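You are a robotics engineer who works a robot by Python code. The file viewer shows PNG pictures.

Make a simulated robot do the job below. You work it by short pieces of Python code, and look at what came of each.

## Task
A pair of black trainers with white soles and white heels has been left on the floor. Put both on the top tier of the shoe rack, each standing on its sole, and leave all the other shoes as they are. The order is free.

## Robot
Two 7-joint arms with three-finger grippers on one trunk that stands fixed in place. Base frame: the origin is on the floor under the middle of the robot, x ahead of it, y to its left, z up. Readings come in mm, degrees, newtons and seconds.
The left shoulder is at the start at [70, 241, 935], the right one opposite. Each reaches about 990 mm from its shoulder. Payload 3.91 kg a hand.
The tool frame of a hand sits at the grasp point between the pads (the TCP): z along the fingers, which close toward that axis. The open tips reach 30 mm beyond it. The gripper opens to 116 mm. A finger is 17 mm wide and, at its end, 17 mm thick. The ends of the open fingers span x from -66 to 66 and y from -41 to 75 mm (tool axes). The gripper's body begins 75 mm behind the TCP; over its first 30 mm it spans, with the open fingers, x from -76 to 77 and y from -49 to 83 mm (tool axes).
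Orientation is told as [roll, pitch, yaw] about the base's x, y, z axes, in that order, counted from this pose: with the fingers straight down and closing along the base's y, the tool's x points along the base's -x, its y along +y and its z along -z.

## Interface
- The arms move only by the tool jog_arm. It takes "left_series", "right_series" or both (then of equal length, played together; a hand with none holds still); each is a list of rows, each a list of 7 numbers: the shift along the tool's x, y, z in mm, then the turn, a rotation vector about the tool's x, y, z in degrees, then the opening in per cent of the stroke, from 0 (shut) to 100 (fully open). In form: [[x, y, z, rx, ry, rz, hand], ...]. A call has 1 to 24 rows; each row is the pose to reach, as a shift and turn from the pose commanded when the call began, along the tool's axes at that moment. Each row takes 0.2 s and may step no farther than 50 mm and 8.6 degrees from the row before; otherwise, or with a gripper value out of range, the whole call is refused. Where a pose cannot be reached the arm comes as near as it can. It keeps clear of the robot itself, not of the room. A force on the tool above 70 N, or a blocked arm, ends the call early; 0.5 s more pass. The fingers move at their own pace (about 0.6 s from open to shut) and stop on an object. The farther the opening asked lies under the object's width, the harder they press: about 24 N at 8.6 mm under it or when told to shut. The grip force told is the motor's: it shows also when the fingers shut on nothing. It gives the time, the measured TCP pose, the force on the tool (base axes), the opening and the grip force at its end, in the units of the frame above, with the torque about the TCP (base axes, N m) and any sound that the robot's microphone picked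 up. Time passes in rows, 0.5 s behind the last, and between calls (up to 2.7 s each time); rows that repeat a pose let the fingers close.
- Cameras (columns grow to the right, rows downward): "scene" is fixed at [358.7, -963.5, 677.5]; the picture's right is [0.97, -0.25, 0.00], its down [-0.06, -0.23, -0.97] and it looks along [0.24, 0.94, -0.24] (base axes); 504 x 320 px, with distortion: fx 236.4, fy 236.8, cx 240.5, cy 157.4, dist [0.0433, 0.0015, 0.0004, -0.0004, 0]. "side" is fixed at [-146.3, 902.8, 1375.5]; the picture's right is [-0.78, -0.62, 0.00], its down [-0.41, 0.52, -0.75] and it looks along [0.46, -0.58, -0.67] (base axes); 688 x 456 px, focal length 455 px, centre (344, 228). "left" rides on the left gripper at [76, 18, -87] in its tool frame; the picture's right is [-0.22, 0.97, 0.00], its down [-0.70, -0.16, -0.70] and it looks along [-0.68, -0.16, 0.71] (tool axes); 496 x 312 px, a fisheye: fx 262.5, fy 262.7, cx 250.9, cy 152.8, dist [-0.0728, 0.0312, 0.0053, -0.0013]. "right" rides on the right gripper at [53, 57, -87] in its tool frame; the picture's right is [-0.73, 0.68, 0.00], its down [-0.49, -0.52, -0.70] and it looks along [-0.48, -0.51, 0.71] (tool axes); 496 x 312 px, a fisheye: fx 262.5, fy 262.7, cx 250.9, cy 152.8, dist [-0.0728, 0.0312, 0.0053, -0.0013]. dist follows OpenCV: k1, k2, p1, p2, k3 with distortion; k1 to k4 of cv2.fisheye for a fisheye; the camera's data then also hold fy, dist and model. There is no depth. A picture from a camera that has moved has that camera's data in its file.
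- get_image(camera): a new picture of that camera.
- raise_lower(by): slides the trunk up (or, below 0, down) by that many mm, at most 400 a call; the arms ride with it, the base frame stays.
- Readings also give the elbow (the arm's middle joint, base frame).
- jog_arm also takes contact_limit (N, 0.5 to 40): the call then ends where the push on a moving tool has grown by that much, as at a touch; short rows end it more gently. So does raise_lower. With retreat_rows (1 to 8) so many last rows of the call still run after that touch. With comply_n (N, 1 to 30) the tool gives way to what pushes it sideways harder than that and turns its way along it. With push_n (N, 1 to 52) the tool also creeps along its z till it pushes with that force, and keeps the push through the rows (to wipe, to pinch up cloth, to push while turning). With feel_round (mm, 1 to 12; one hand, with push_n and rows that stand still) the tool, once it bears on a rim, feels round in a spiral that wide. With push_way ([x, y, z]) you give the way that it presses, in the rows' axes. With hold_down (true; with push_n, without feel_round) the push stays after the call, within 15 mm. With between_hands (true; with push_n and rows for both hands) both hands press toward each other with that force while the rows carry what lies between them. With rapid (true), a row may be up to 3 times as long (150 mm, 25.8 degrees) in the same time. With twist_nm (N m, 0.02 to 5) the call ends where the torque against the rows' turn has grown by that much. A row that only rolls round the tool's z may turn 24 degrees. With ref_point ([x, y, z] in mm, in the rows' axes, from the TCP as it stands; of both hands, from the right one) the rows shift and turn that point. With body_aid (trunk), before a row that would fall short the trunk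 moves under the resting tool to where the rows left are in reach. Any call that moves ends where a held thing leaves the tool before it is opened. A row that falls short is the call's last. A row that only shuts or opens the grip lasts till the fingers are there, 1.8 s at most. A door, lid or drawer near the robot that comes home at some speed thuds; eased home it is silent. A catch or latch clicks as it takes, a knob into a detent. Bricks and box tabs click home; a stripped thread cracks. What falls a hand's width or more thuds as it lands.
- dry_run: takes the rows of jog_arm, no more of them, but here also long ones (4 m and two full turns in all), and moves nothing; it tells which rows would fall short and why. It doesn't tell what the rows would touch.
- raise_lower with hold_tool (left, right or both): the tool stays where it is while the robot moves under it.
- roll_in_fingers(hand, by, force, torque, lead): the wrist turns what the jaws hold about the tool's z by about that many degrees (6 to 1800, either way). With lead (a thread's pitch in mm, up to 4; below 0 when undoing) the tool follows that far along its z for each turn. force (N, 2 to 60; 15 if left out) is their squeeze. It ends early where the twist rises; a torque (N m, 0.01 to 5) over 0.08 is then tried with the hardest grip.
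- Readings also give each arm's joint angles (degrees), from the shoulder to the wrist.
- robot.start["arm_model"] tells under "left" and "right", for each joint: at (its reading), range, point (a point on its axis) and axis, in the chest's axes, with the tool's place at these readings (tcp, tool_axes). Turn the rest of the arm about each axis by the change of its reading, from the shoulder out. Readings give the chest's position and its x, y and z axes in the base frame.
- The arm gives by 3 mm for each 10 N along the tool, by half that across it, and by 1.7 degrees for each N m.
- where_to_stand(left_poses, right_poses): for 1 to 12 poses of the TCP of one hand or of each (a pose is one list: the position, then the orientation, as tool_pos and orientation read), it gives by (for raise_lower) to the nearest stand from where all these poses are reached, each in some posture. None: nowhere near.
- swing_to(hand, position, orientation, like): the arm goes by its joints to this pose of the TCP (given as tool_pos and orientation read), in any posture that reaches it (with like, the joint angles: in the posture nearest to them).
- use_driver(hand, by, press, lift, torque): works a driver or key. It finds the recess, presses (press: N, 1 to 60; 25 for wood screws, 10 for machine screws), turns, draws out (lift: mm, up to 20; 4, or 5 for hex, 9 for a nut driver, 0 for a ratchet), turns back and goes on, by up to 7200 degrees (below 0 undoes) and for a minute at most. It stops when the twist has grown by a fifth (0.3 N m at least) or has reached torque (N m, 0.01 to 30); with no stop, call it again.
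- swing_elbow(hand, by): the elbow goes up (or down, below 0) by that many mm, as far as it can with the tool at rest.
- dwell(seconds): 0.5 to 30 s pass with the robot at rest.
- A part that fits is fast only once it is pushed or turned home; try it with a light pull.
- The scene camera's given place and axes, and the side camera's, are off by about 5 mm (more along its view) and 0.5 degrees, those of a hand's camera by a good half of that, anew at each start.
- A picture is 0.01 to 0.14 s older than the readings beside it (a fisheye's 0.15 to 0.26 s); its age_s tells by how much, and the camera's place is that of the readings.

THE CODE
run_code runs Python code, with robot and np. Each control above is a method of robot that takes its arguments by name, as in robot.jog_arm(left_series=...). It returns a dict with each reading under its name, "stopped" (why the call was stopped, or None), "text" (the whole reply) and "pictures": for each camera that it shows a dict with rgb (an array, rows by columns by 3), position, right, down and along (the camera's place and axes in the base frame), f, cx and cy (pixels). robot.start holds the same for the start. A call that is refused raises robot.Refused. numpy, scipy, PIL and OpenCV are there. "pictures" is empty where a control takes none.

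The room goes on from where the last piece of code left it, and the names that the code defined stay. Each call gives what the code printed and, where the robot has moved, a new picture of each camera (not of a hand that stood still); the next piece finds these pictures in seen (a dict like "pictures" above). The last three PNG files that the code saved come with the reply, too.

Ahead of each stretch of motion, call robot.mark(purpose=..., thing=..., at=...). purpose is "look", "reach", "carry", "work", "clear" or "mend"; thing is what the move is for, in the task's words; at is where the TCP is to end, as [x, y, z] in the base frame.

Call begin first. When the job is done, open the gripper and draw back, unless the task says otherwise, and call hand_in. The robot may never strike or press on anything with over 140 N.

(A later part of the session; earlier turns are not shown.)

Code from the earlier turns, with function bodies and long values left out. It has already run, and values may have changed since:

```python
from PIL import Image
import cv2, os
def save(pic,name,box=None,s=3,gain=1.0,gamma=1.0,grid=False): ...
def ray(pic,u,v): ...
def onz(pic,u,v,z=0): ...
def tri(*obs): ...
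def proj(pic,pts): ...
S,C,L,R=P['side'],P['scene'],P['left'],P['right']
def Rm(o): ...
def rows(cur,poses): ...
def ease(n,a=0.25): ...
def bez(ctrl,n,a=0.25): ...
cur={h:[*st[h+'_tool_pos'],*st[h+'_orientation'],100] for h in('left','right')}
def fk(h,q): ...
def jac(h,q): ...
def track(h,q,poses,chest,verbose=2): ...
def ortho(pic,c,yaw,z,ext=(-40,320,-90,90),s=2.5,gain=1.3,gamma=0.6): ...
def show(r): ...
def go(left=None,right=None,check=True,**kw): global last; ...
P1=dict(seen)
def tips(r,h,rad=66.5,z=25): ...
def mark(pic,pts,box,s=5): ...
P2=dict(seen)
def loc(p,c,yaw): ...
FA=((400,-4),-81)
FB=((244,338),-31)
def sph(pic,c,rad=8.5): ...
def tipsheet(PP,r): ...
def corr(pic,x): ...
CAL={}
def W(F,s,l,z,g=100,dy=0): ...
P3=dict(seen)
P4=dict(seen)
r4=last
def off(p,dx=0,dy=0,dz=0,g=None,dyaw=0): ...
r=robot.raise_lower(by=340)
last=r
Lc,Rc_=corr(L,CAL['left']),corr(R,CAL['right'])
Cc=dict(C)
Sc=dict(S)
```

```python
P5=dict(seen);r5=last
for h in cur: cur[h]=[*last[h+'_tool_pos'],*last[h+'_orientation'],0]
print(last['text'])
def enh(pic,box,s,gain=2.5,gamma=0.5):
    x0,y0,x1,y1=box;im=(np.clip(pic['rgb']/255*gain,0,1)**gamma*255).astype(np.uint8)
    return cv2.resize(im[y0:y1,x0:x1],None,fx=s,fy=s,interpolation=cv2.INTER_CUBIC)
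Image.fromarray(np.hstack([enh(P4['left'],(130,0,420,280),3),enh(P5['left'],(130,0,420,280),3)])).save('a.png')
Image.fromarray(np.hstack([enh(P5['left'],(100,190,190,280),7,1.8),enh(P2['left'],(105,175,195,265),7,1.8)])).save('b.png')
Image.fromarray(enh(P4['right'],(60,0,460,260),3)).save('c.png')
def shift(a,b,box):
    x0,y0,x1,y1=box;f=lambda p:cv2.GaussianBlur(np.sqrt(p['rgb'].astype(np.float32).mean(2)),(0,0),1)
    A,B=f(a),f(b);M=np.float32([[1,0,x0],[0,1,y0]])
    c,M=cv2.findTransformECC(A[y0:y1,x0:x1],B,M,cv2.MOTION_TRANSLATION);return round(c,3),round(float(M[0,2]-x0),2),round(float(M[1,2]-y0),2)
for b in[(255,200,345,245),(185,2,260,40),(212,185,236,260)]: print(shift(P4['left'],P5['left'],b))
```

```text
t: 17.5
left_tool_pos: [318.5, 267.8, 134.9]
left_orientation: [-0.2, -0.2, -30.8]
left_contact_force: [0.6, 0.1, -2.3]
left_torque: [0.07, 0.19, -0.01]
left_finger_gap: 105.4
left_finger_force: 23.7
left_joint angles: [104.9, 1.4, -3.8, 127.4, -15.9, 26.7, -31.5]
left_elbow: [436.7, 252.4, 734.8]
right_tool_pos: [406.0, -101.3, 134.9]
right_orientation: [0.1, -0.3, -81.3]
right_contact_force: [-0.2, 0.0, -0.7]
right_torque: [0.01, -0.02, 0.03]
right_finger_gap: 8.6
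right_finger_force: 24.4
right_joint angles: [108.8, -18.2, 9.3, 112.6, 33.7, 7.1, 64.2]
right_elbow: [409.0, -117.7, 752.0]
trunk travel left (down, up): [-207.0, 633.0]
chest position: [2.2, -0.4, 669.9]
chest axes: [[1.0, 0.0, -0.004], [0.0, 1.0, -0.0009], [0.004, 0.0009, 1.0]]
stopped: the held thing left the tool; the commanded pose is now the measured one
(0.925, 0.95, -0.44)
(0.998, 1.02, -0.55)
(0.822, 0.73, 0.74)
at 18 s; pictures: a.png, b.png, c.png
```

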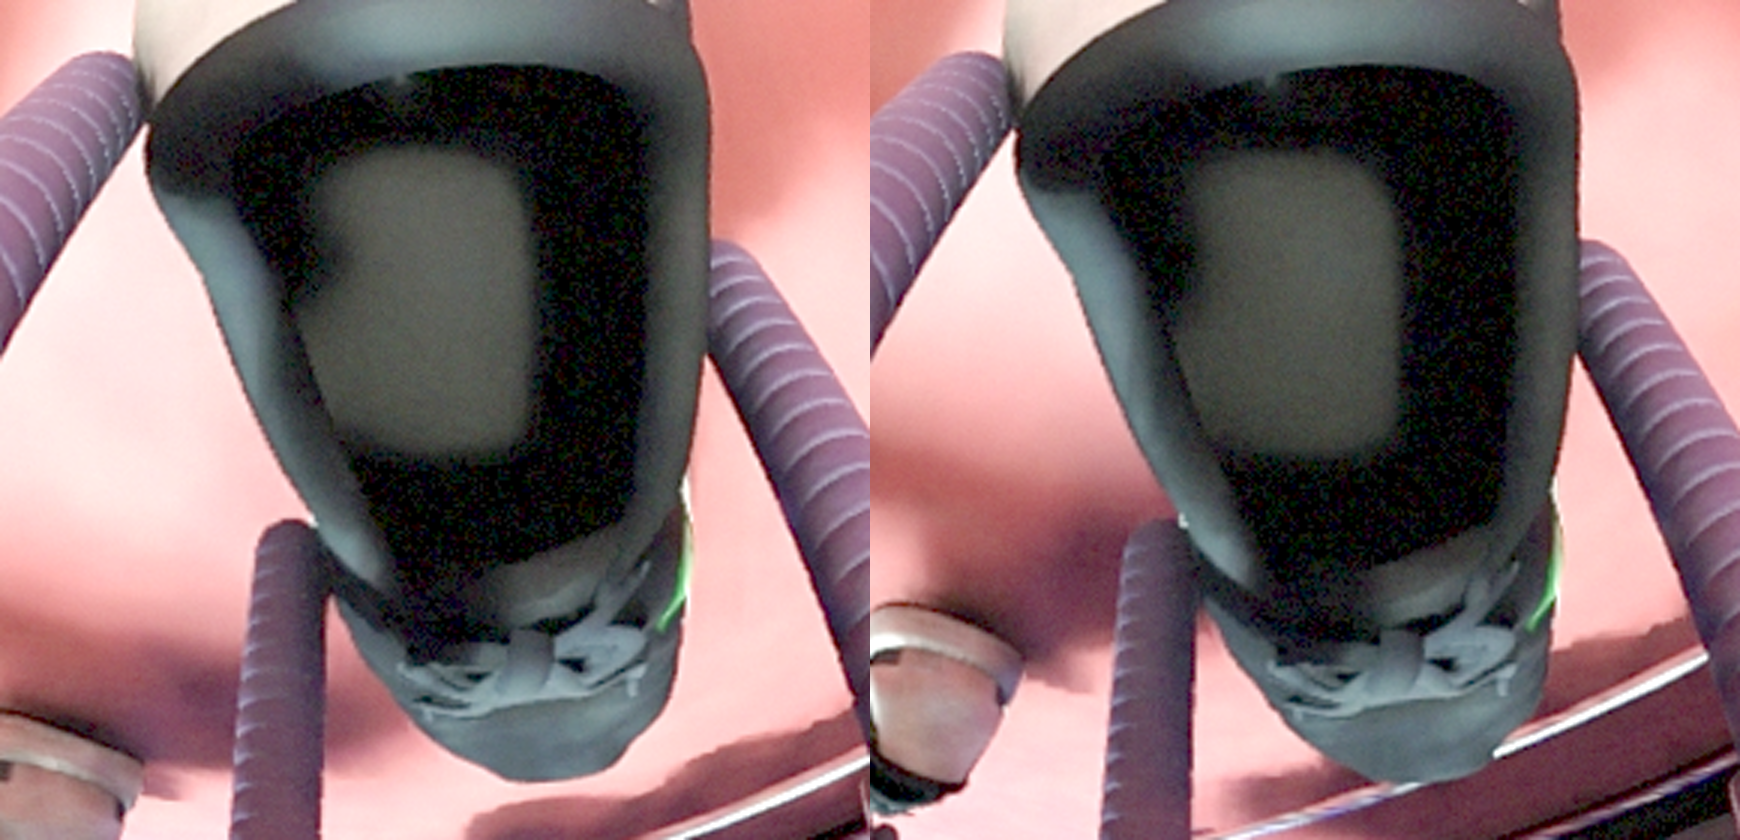

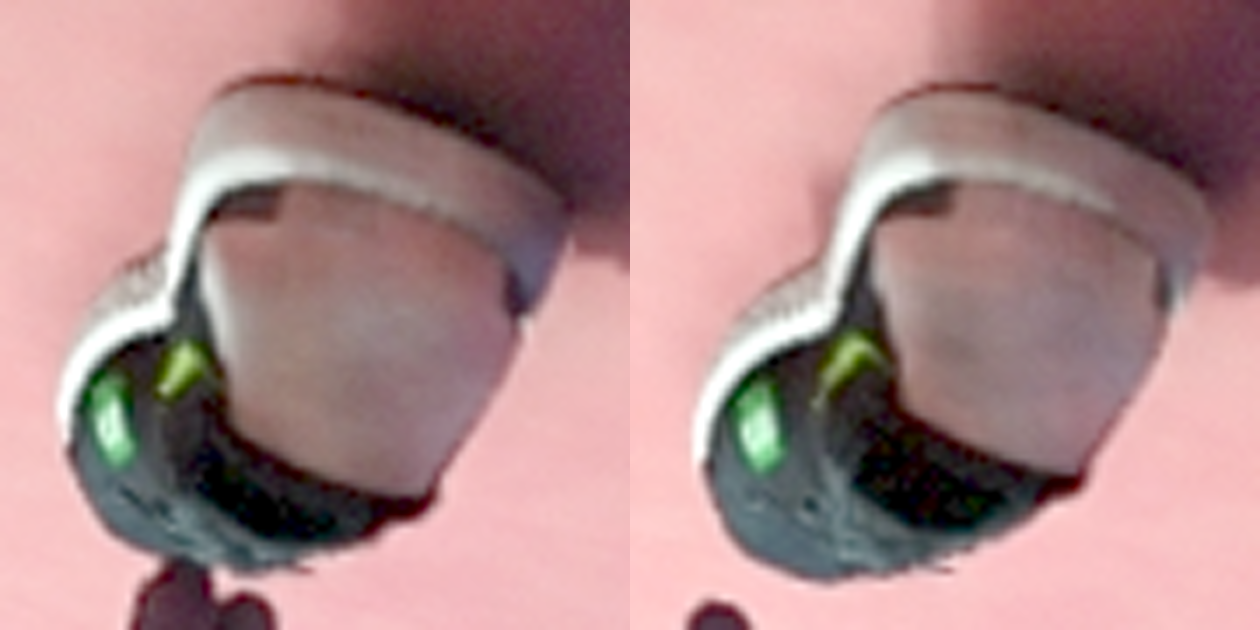

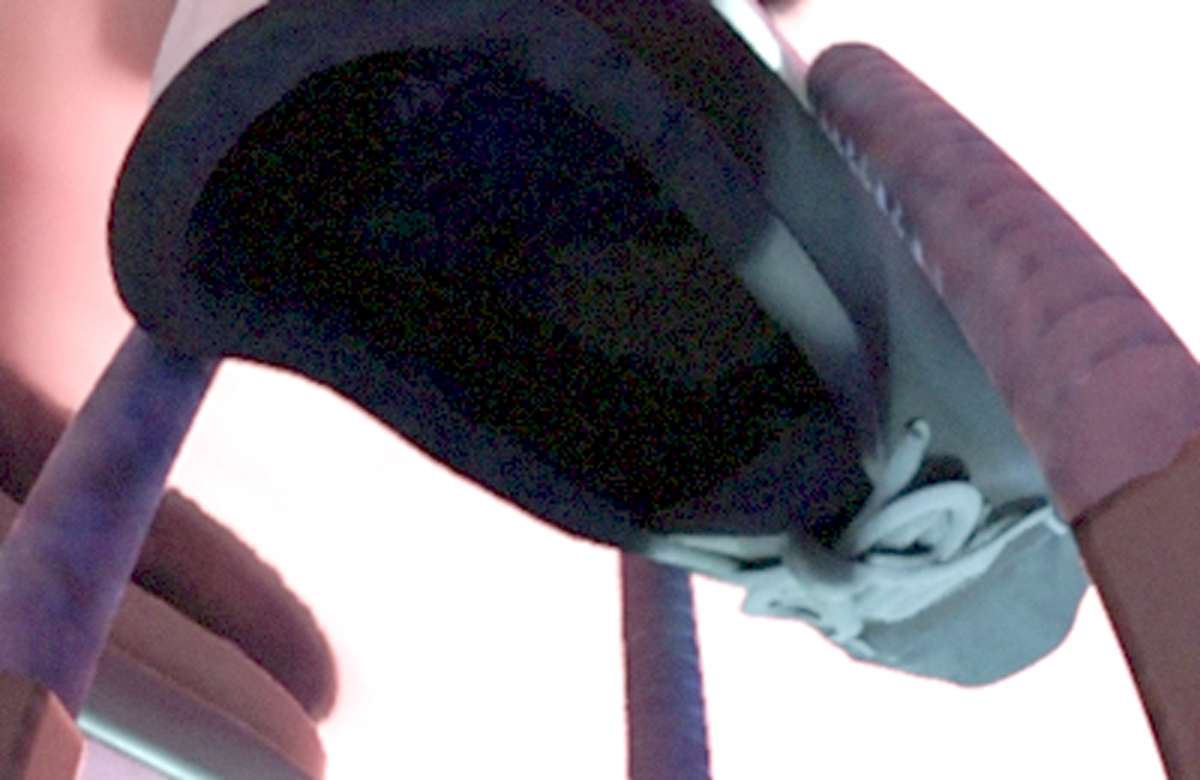

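```python
e=(-20,220,-70,80)
Image.fromarray(np.vstack([ortho(corr(PP['right'],CAL['right']),*FA,38,e,3.5,1.6,0.55) for PP in(P3,P4)])).save('a.png')
Image.fromarray(np.vstack([ortho(corr(P5['right'],CAL['right']),*FA,z,(-20,320,-70,80),3.5,1.8,0.55) for z in(35,85)])).save('b.png')
# side elevation of the lateral side of shoe B, and rear elevation of A
def elev(pic,F,l,ext=(-20,320,-10,120),s=3,across=False):
    xs=np.arange(ext[0],ext[1],1/s);zs=np.arange(ext[3],ext[2],-1/s);X,Z=np.meshgrid(xs,zs)
    w=W(F,l,X,Z) if across else W(F,X,l,Z)
    uv=proj(pic,np.stack(w[:3],-1).reshape(-1,3)).reshape(*X.shape,2).astype(np.float32)
    o=cv2.remap((np.clip(pic['rgb']/255*1.8,0,1)**.55*255).astype(np.uint8),uv[...,0],uv[...,1],cv2.INTER_CUBIC)
    for x in range(ext[0],ext[1],20):
        for z in range(0,ext[3],10):cv2.circle(o,(int((x-ext[0])*s),int((ext[3]-z)*s)),1,(255,255,0),-1)
        cv2.putText(o,str(x),(int((x-ext[0])*s)-10,10),0,0.35,(255,255,0))
    for z in range(0,ext[3],10):cv2.putText(o,str(z),(2,int((ext[3]-z)*s)+3),0,0.35,(255,255,0))
    return o
Image.fromarray(np.vstack([elev(Cc,FB,-48),np.hstack([elev(corr(P2['left'],CAL['left']),FA,45,(-80,90,-10,120),3,True),elev(Cc,FA,140,(-80,90,-10,120),3,True)]),elev(corr(P2['left'],CAL['left']),FA,-33)])).save('c.png')
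```

```text
at 18 s; pictures: a.png, b.png, c.png
```

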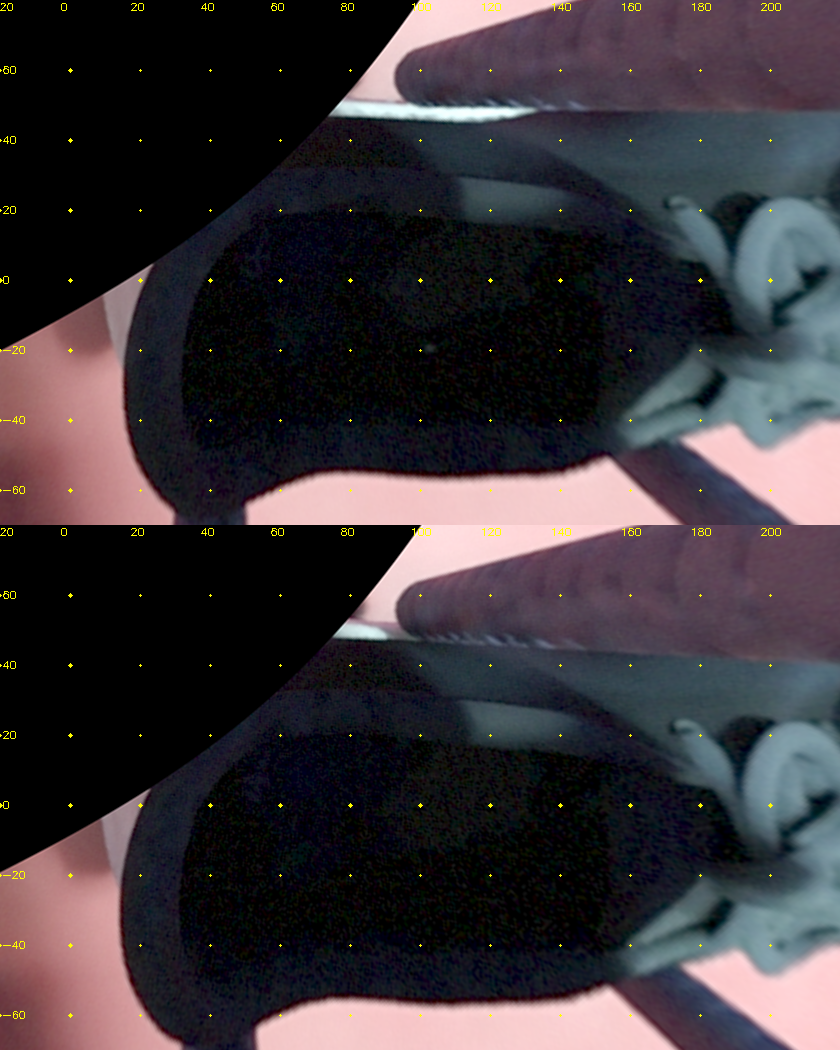

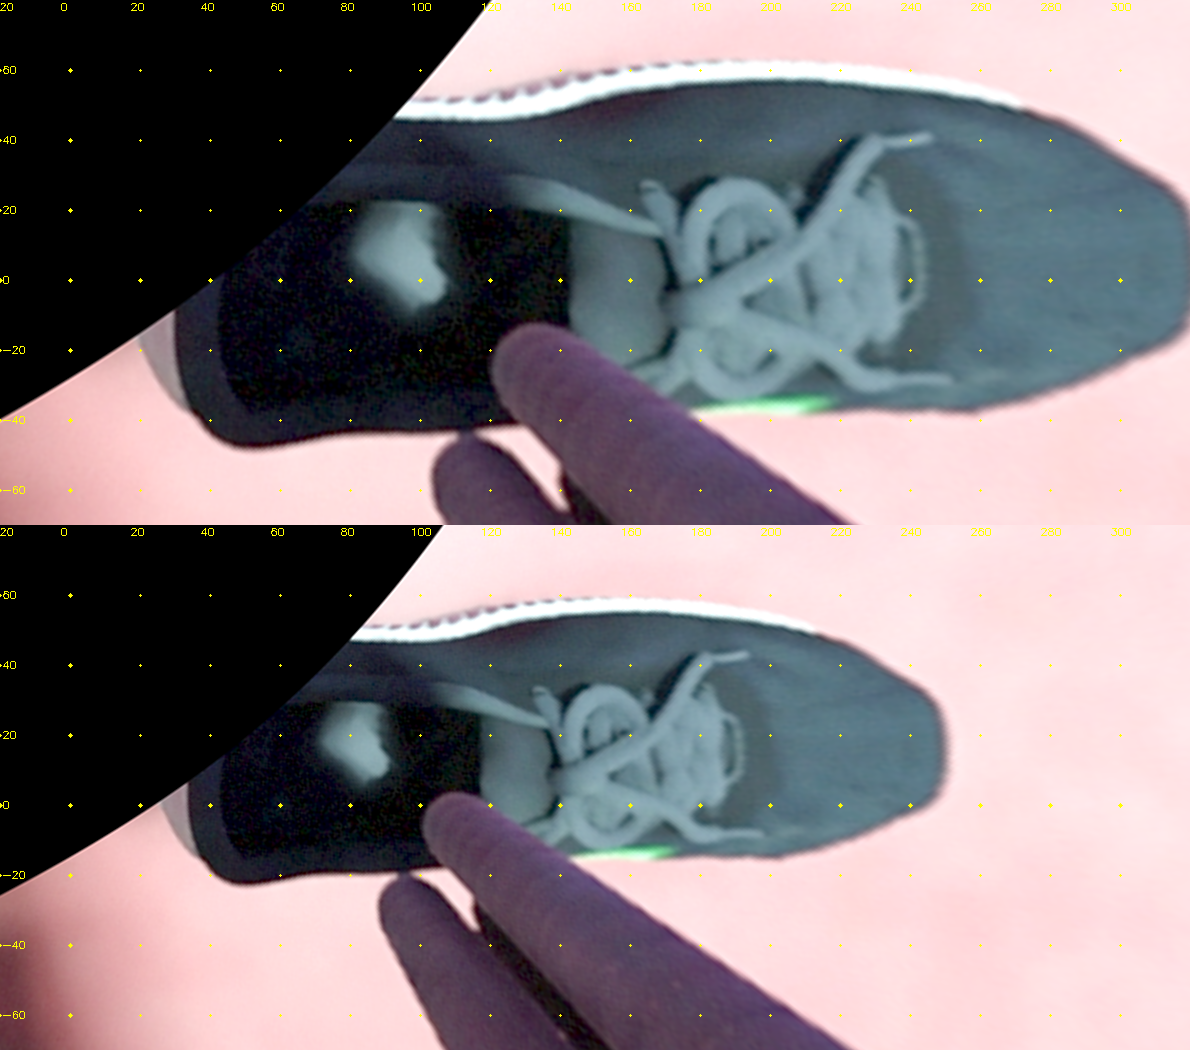

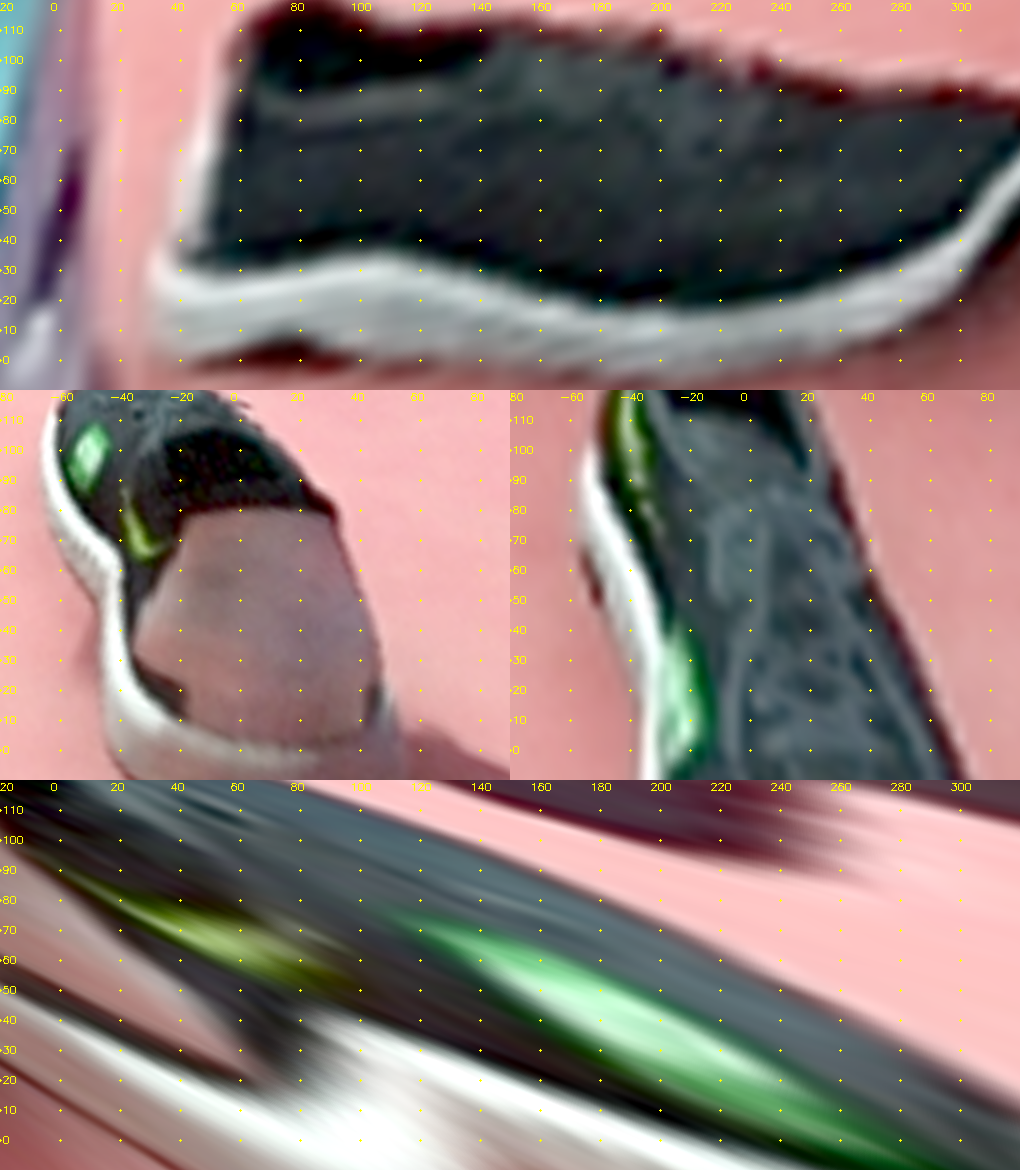

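```python
e=(-40,180,-80,80)
L1=corr(P1['left'],CAL['left']);L2=corr(P2['left'],CAL['left']);L5=corr(P5['left'],CAL['left'])
def sc(p): q=dict(p);q['cx']+=.8;q['cy']+=1;return q
Image.fromarray(np.vstack([np.hstack([ortho(L1,*FA,28,e,3),ortho(sc(S),*FA,28,e,3)]),np.hstack([ortho(L2,*FA,28,e,3),ortho(L5,*FA,28,e,3)]),np.hstack([ortho(sc(S),*FB,28,e,3),ortho(sc(P5['side']),*FA,28,e,3)])])).save('a.png')
print(loc(r4['left_tool_pos'],*FB),loc(r4['right_tool_pos'],*FA),loc(r5['right_tool_pos'],*FA))
print(loc(L1['position'],*FA),loc(L2['position'],*FA),loc(L5['position'],*FA))
```

```text
[ 99.6 -21.   68.4] [98.5 -8.2 65.3] [ 97.   -9.3 134.9]
[-358.2 -100.1  541.9] [-358.   -99.7  266. ] [-342.2  -88.8  223.1]
at 18 s; pictures: a.png
```

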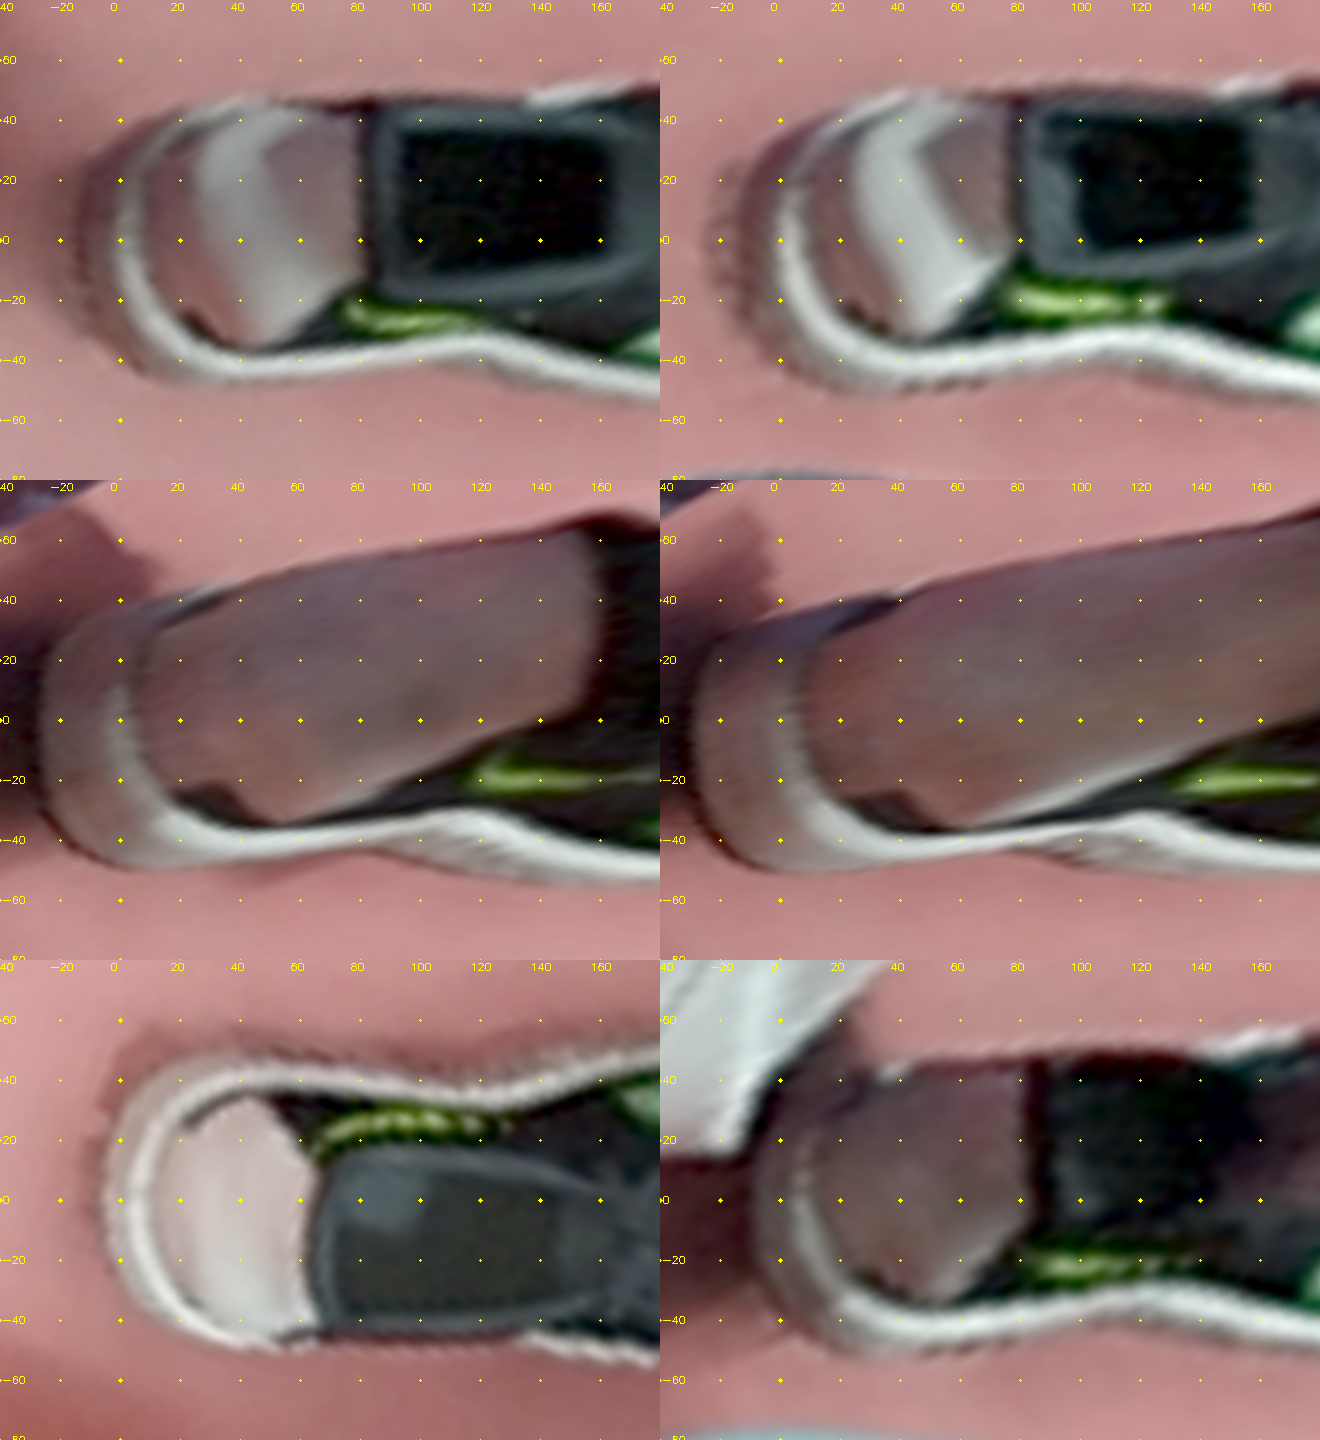

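```python
outl=np.array([(170,38),(150,33),(130,30),(100,32),(60,34),(40,33),(20,25),(8,10),(4,-5),(8,-20),(20,-35),(40,-43),(60,-44),(100,-43),(130,-42),(160,-43),(180,-45)],float)
ol=np.vstack([np.linspace(a,b,20) for a,b in zip(outl[:-1],outl[1:])])
def clr(s,l,th):
    return [round(float(np.linalg.norm(ol-[s+66.5*np.cos(a),l+66.5*np.sin(a)],axis=1).min()-8.5),1) for a in np.radians(np.array([90,210,330])+th)]
cB=[[99.6,-21,69,0,0,0,100],[72,-21,72,0,0,0,100],[52,-20,74,0,0,-6,100],[52,-5.5,74,0,0,-29.5,100],[52,-5.5,72,0,0,-29.5,100]]
for p in bez(cB,8,0.3): print(p,clr(p[0],p[1],p[5]))
gr=W(FA,54.5,7.3,40,100,-28.7);gl=W(FB,52,-5.5,40,100,-29.5)
hr=off(gr,dz=98)
pr=np.vstack([bez([cur['right'],off(cur['right'],dz=10,g=50),hr],7),bez([hr,gr],8)])
pl=np.vstack([bez([cur['left'],off(cur['left'],dz=-66)],7),bez([off(cur['left'],dz=-66),gl],8)])
print(robot.dry_run(left_series=rows(cur['left'],pl),right_series=rows(cur['right'],pr))['text'])
track('right',last['right_joint angles'],pr,np.array(last['chest position']),3);
```

```text
[ 95.4 -21.   69.5   0.    0.   -0.1 100. ] [4.8, 2.9, 3.0]
[ 83.3 -20.7  70.8   0.    0.   -1.1 100. ] [4.5, 6.2, 4.2]
[ 68.8 -18.9  72.2   0.    0.   -5.3 100. ] [5.6, 8.0, 6.6]
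[ 60.2 -15.9  73.    0.    0.  -11.3 100. ] [7.5, 10.7, 8.6]
[ 55.3 -12.4  73.3   0.    0.  -17.7 100. ] [9.2, 10.3, 10.1]
[ 52.8  -8.8  73.2   0.    0.  -24.1 100. ] [10.4, 11.0, 10.9]
[ 52.1  -6.3  72.7   0.    0.  -28.2 100. ] [11.0, 10.2, 11.0]
[ 52.   -5.5  72.    0.    0.  -29.5 100. ] [11.1, 10.0, 10.9]
every row is in reach
right [409.8 -83.7 140.8   0.1  -0.2 -92.5] [109.6 -21.2   9.8 111.   42.4   4.1  71.3] elb [ 402.2 -103.   756.5]
right [ 415.2  -59.1  138.4    0.    -0.  -108.1] [109.8 -25.8   9.5 108.3  53.8   0.8  81.3] elb [390.5 -76.  753.5]
right [ 415.7  -56.7  121.6    0.     0.  -109.7] [106.9 -26.    8.6 106.   54.4   1.4  81.9] elb [393.9 -75.3 736.9]
right [ 415.7  -56.7   72.6    0.     0.  -109.7] [ 98.3 -25.6   5.8  99.3  53.3   3.   81. ] elb [402.2 -79.3 688. ]
right [ 415.7  -56.7   40.     0.     0.  -109.7] [ 92.8 -25.7   3.4  94.3  53.3   3.1  80.8] elb [402.4 -79.4 655.4]
at 20 s; pictures: scene, side
```

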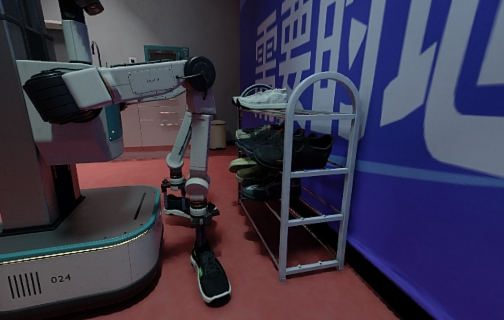

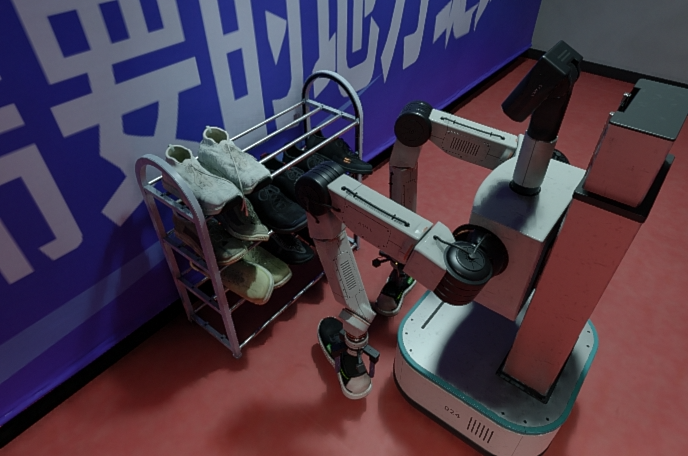

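```python
g=robot.get_image(camera='left');print(g['text'])
for b in[(255,200,345,245),(185,2,260,40),(340,170,366,215),(262,215,345,242)]: print(shift(P4['left'],P5['left'],b),shift(P5['left'],g['pictures']['left'],b))
```

```text
taken
(0.925, 0.95, -0.44) (0.999, -0.0, -0.03)
(0.998, 1.02, -0.55) (0.999, 0.0, 0.05)
(0.996, 0.04, -0.44) (1.0, -0.02, -0.05)
(0.95, 0.68, -0.38) (0.998, 0.04, -0.03)
at 22 s; pictures: none, as the robot has not moved
```

```python
robot.mark(purpose='mend',thing='the black trainer that slipped',at=[float(v) for v in gr[:3]])
hr=off(gr,dz=88)
pr=bez([cur['right'],off(cur['right'],dy=10,dz=10,dyaw=-8),off(hr,dz=14),hr],7,0.35)
pr[:,6]=[25,55,85,100,100,100,100]
go(None,pr)
P6={'right':robot.get_image(camera='right')['pictures']['right']}
print(loc(last['right_tool_pos'],*FA),loc(tips(last,'right'),*FA),loc(P6['right']['position'],*FA))
Image.fromarray(np.vstack([ortho(corr(P6['right'],CAL['right']),*FA,z,(-40,260,-70,80),3.5,1.8,0.55) for z in(33,85)])).save('b.png')
```

```text
stopped None t 25.5
  left_tool_pos [318.6, 267.7, 135.0]
  left_orientation [-0.2, -0.2, -30.8]
  left_contact_force [0.4, 0.6, -3.8]
  left_torque [0.07, 0.2, -0.01]
  left_finger_gap 105.3
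  left_finger_force 23.4
  left_joint angles [104.7, 1.4, -3.8, 127.3, -15.9, 26.7, -31.5]
  left_elbow [436.7, 252.4, 734.8]
  right_tool_pos [416.3, -56.9, 128.7]
  right_orientation [-0.3, 0.2, -109.3]
  right_contact_force [-0.3, 0.3, -0.4]
  right_torque [-0.01, 0.0, 0.01]
  right_finger_gap 116.2
  right_finger_force 0.1
  right_joint angles [102.8, -5.5, 22.0, 107.6, 72.8, 23.4, 35.9]
  right_elbow [435.8, -195.9, 722.8]
  right joints allow a turn about the tool's z of [240.0, -70.0]
  trunk travel left (down, up) [-207.0, 633.0]
  chest position [1.8, 0.2, 669.0]
[ 54.8   7.8 128.7] [[ 86.2  66.3 103.4]
 [-11.8   5.8 104.1]
 [ 89.6 -48.8 103.7]] [ 37.5  83.6 215.5]
at 25 s; pictures: scene, right, side, b.png
```

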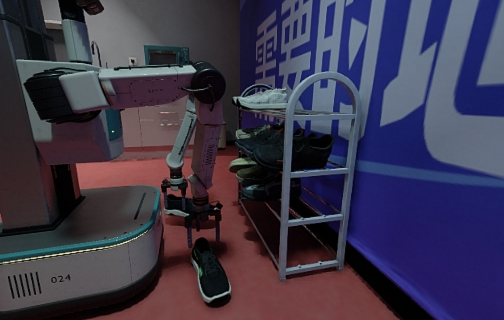

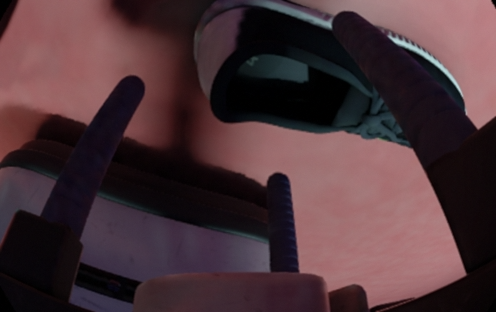

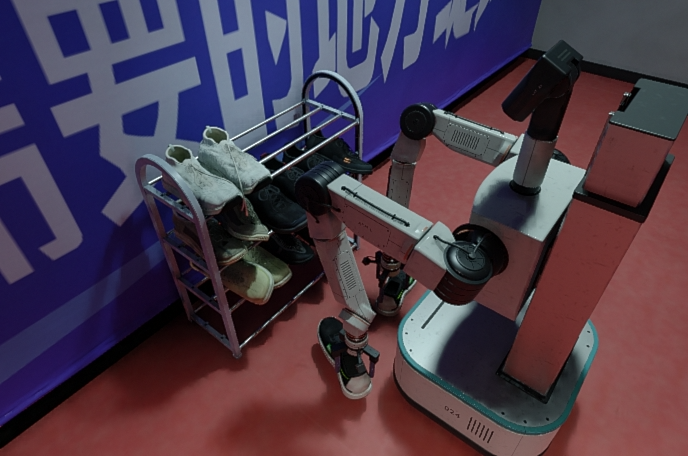

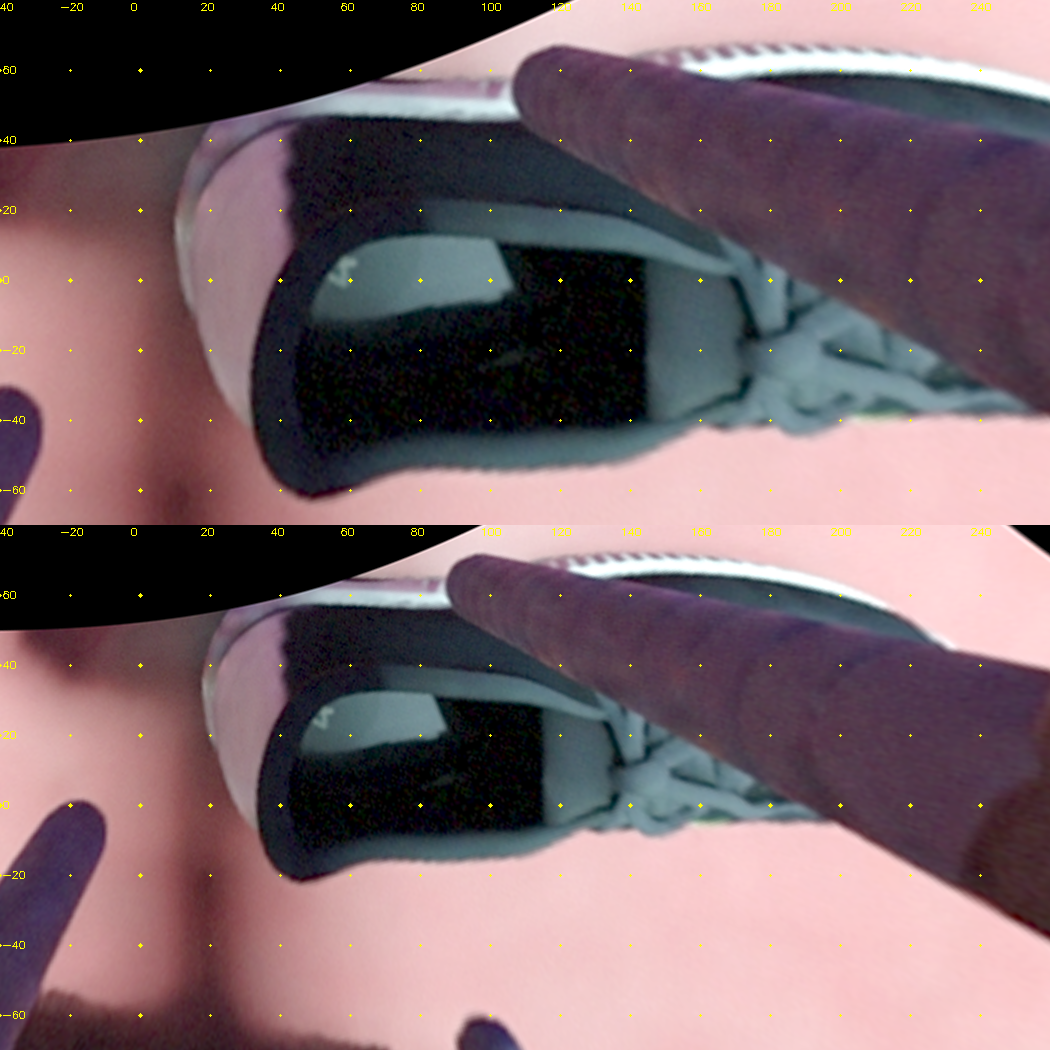

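```python
gr=W(FA,60.3,8.0,39,100,-28.9)
robot.mark(purpose='mend',thing='the black trainer that slipped',at=[float(v) for v in gr[:3]])
pr=bez([cur['right'],off(gr,dz=75),off(gr,dz=55),gr],10,0.1)
r=go(None,pr,contact_limit=8)
if not r['stopped'] and abs(r['right_contact_force'][2])<3:
    go(None,[cur['right'][:6]+[0]],check=False)
```

```text
stopped None t 29.6
  left_tool_pos [318.6, 267.7, 135.1]
  left_orientation [-0.2, -0.2, -30.8]
  left_contact_force [0.4, 0.3, -3.4]
  left_torque [0.05, 0.2, 0.01]
  left_finger_gap 105.3
  left_finger_force 24.0
  left_joint angles [104.8, 1.4, -3.8, 127.3, -15.9, 26.7, -31.5]
  left_elbow [436.7, 252.4, 734.8]
  right_tool_pos [417.5, -63.3, 40.1]
  right_orientation [-0.2, 0.3, -109.6]
  right_contact_force [0.4, -0.2, -0.7]
  right_torque [0.0, 0.0, -0.01]
  right_finger_gap 116.2
  right_finger_force 0.1
  right_joint angles [89.3, -6.1, 19.1, 95.0, 67.5, 22.8, 37.4]
  right_elbow [434.0, -191.2, 637.5]
  right joints allow a turn about the tool's z of [230.0, -260.0]
  trunk travel left (down, up) [-207.0, 633.0]
  chest position [1.8, 0.2, 669.0]
stopped None t 30.8
  left_tool_pos [318.6, 267.8, 135.1]
  left_orientation [-0.2, -0.2, -30.8]
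  left_contact_force [-0.8, 0.0, -2.9]
  left_mean force [-0.15, 0.15, -3.05]
  left_torque [0.03, 0.2, 0.0]
  left_finger_gap 105.3
  left_finger_force 23.4
  left_joint angles [104.8, 1.4, -3.8, 127.3, -15.9, 26.7, -31.5]
  left_elbow [436.7, 252.4, 734.8]
  right_tool_pos [417.8, -63.1, 40.2]
  right_orientation [-0.2, 0.0, -109.8]
  right_contact_force [-1.1, 1.0, -0.3]
  right_mean force [-0.26, -0.28, 0.15]
  right_torque [0.05, -0.04, -0.04]
  right_finger_gap 105.8
  right_finger_force 23.7
  right_joint angles [89.4, -6.4, 19.0, 94.8, 68.6, 22.8, 36.7]
  right_elbow [435.3, -190.5, 634.4]
  right joints allow a turn about the tool's z of [230.0, -260.0]
  trunk travel left (down, up) [-207.0, 633.0]
  chest position [1.8, 0.2, 669.0]
at 31 s; pictures: scene, right, side
```

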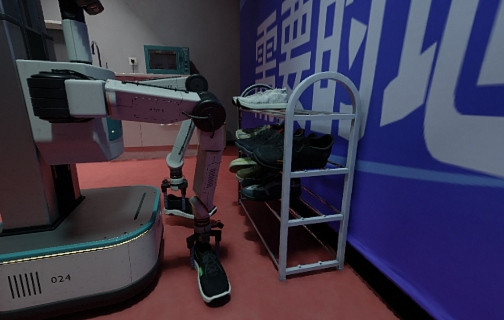

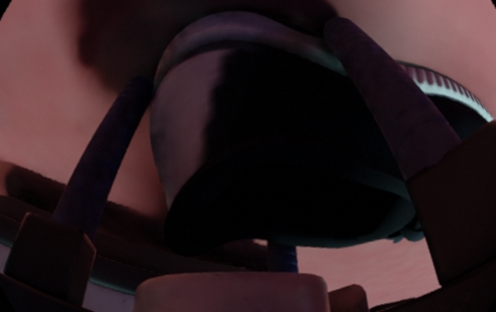

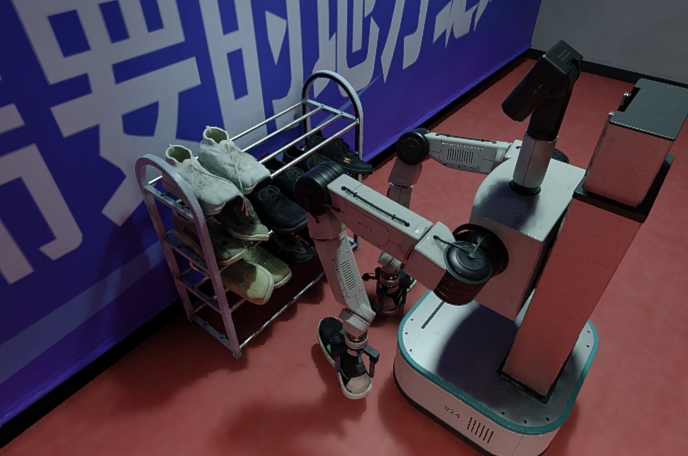

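```python
P7=dict(seen);r7=last
robot.mark(purpose='carry',thing='both black trainers',at=[720,-85,655])
go(None,bez([cur['right'],off(cur['right'],dz=55)],5,0.4))
g8=robot.get_image(camera='right')['pictures']['right']
Image.fromarray(np.vstack([enh(P7['right'],(60,0,496,280),2,2),enh(g8,(60,0,496,280),2,2)])).save('a.png')
for b in[(170,40,240,150),(425,70,465,100)]:
    try: print(shift(P7['right'],g8,b))
    except Exception as ex: print('no match')
```

```text
stopped None t 32.4
  left_tool_pos [318.6, 267.7, 135.1]
  left_orientation [-0.2, -0.2, -30.8]
  left_contact_force [0.2, -0.9, -2.0]
  left_torque [0.0, 0.21, 0.02]
  left_finger_gap 105.3
  left_finger_force 23.3
  left_joint angles [105.5, 1.4, -3.8, 127.9, -15.9, 26.5, -31.5]
  left_elbow [435.5, 251.7, 734.3]
  right_tool_pos [418.8, -63.2, 93.9]
  right_orientation [-0.3, 0.5, -109.8]
  right_contact_force [0.7, 1.2, -3.7]
  right_torque [0.36, 0.05, 0.04]
  right_finger_gap 105.8
  right_finger_force 23.9
  right_joint angles [98.3, -5.2, 20.8, 103.7, 70.0, 23.1, 37.2]
  right_elbow [439.8, -197.0, 690.0]
  right joints allow a turn about the tool's z of [230.0, -260.0]
  trunk travel left (down, up) [-207.0, 633.0]
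  chest position [3.5, 1.3, 665.5]
(0.988, -0.11, 0.25)
(0.85, 1.98, 0.38)
at 32 s; pictures: scene, right, side, a.png
```

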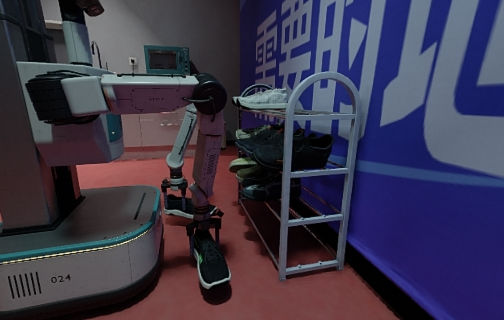

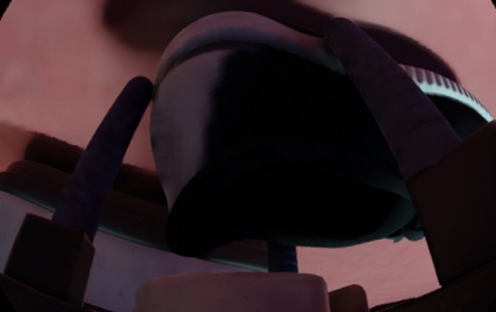

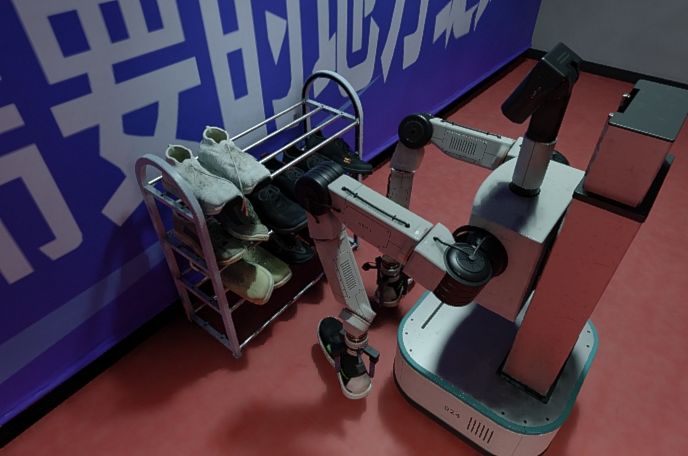

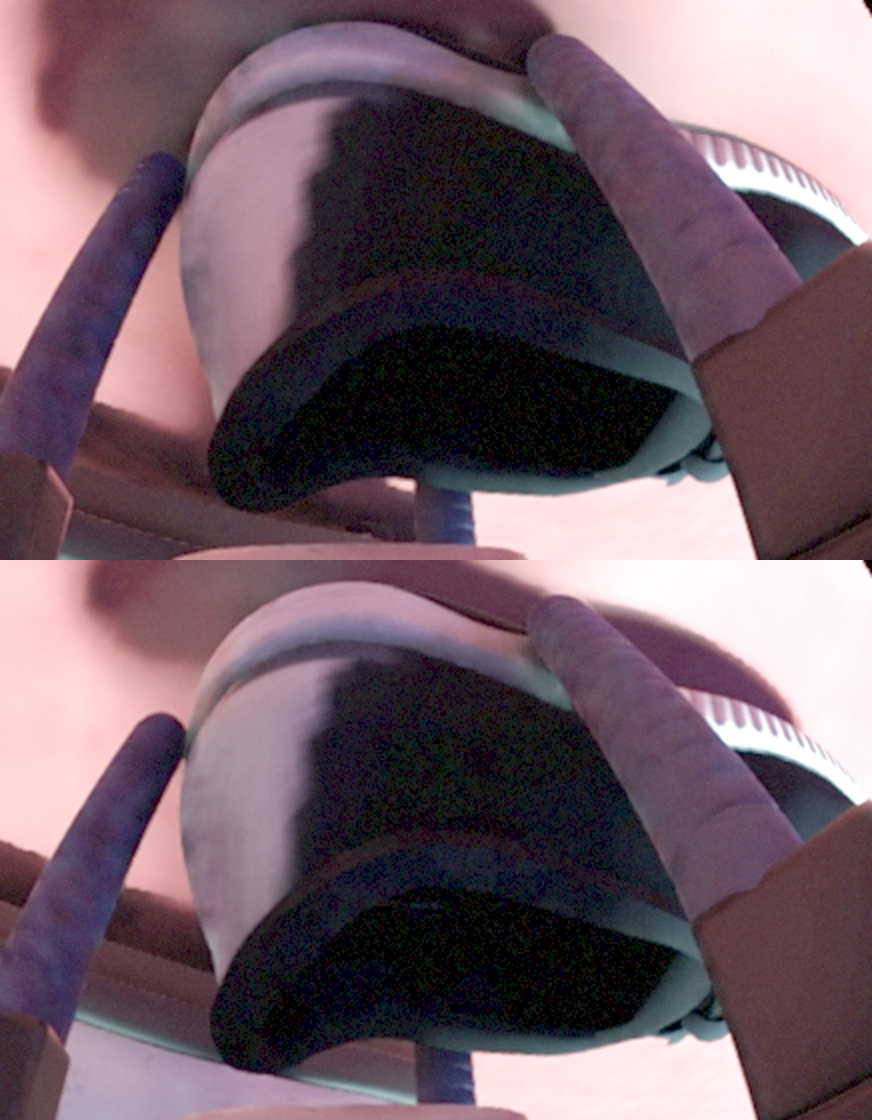

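```python
z0=last['chest position'][2]
r=robot.raise_lower(by=335);show(r);last=r
for h in cur:
    if r['stopped']: cur[h]=[*r[h+'_tool_pos'],*r[h+'_orientation'],0]
    else: cur[h][2]+=335
print(cur)
P9={h:robot.get_image(camera=h)['pictures'][h] for h in cur}
print(shift(g8,P9['right'],(170,40,240,150)),shift(P5['left'],P9['left'],(185,2,260,40)))
```

```text
stopped None t 37.1
  left_tool_pos [316.7, 266.8, 469.3]
  left_orientation [-0.2, -0.2, -30.8]
  left_contact_force [-0.6, 0.2, -2.2]
  left_torque [0.01, 0.23, -0.03]
  left_finger_gap 105.3
  left_finger_force 23.3
  left_joint angles [105.2, 1.5, -3.7, 127.9, -15.6, 26.8, -31.8]
  left_elbow [434.7, 255.6, 1071.0]
  right_tool_pos [419.1, -62.2, 427.6]
  right_orientation [-0.2, 0.4, -109.8]
  right_contact_force [0.5, 0.6, -2.7]
  right_torque [0.3, 0.05, 0.02]
  right_finger_gap 105.8
  right_finger_force 23.7
  right_joint angles [98.0, -5.2, 20.9, 103.7, 69.0, 23.4, 37.9]
  right_elbow [440.4, -196.0, 1025.2]
  trunk travel left (down, up) [-542.0, 298.0]
  chest position [5.1, 1.2, 1001.7]
{'left': [318.5, 267.8, 469.9, -0.2, -0.2, -30.8, 0], 'right': [np.float64(417.334504966687), np.float64(-62.30613121756495), np.float64(429.0), np.float64(0.0), np.float64(0.0), np.float64(-109.9), np.float64(0.0)]}
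(0.997, 0.31, 0.67) (0.975, 1.94, -1.32)
at 37 s; pictures: scene, right, left, side
```

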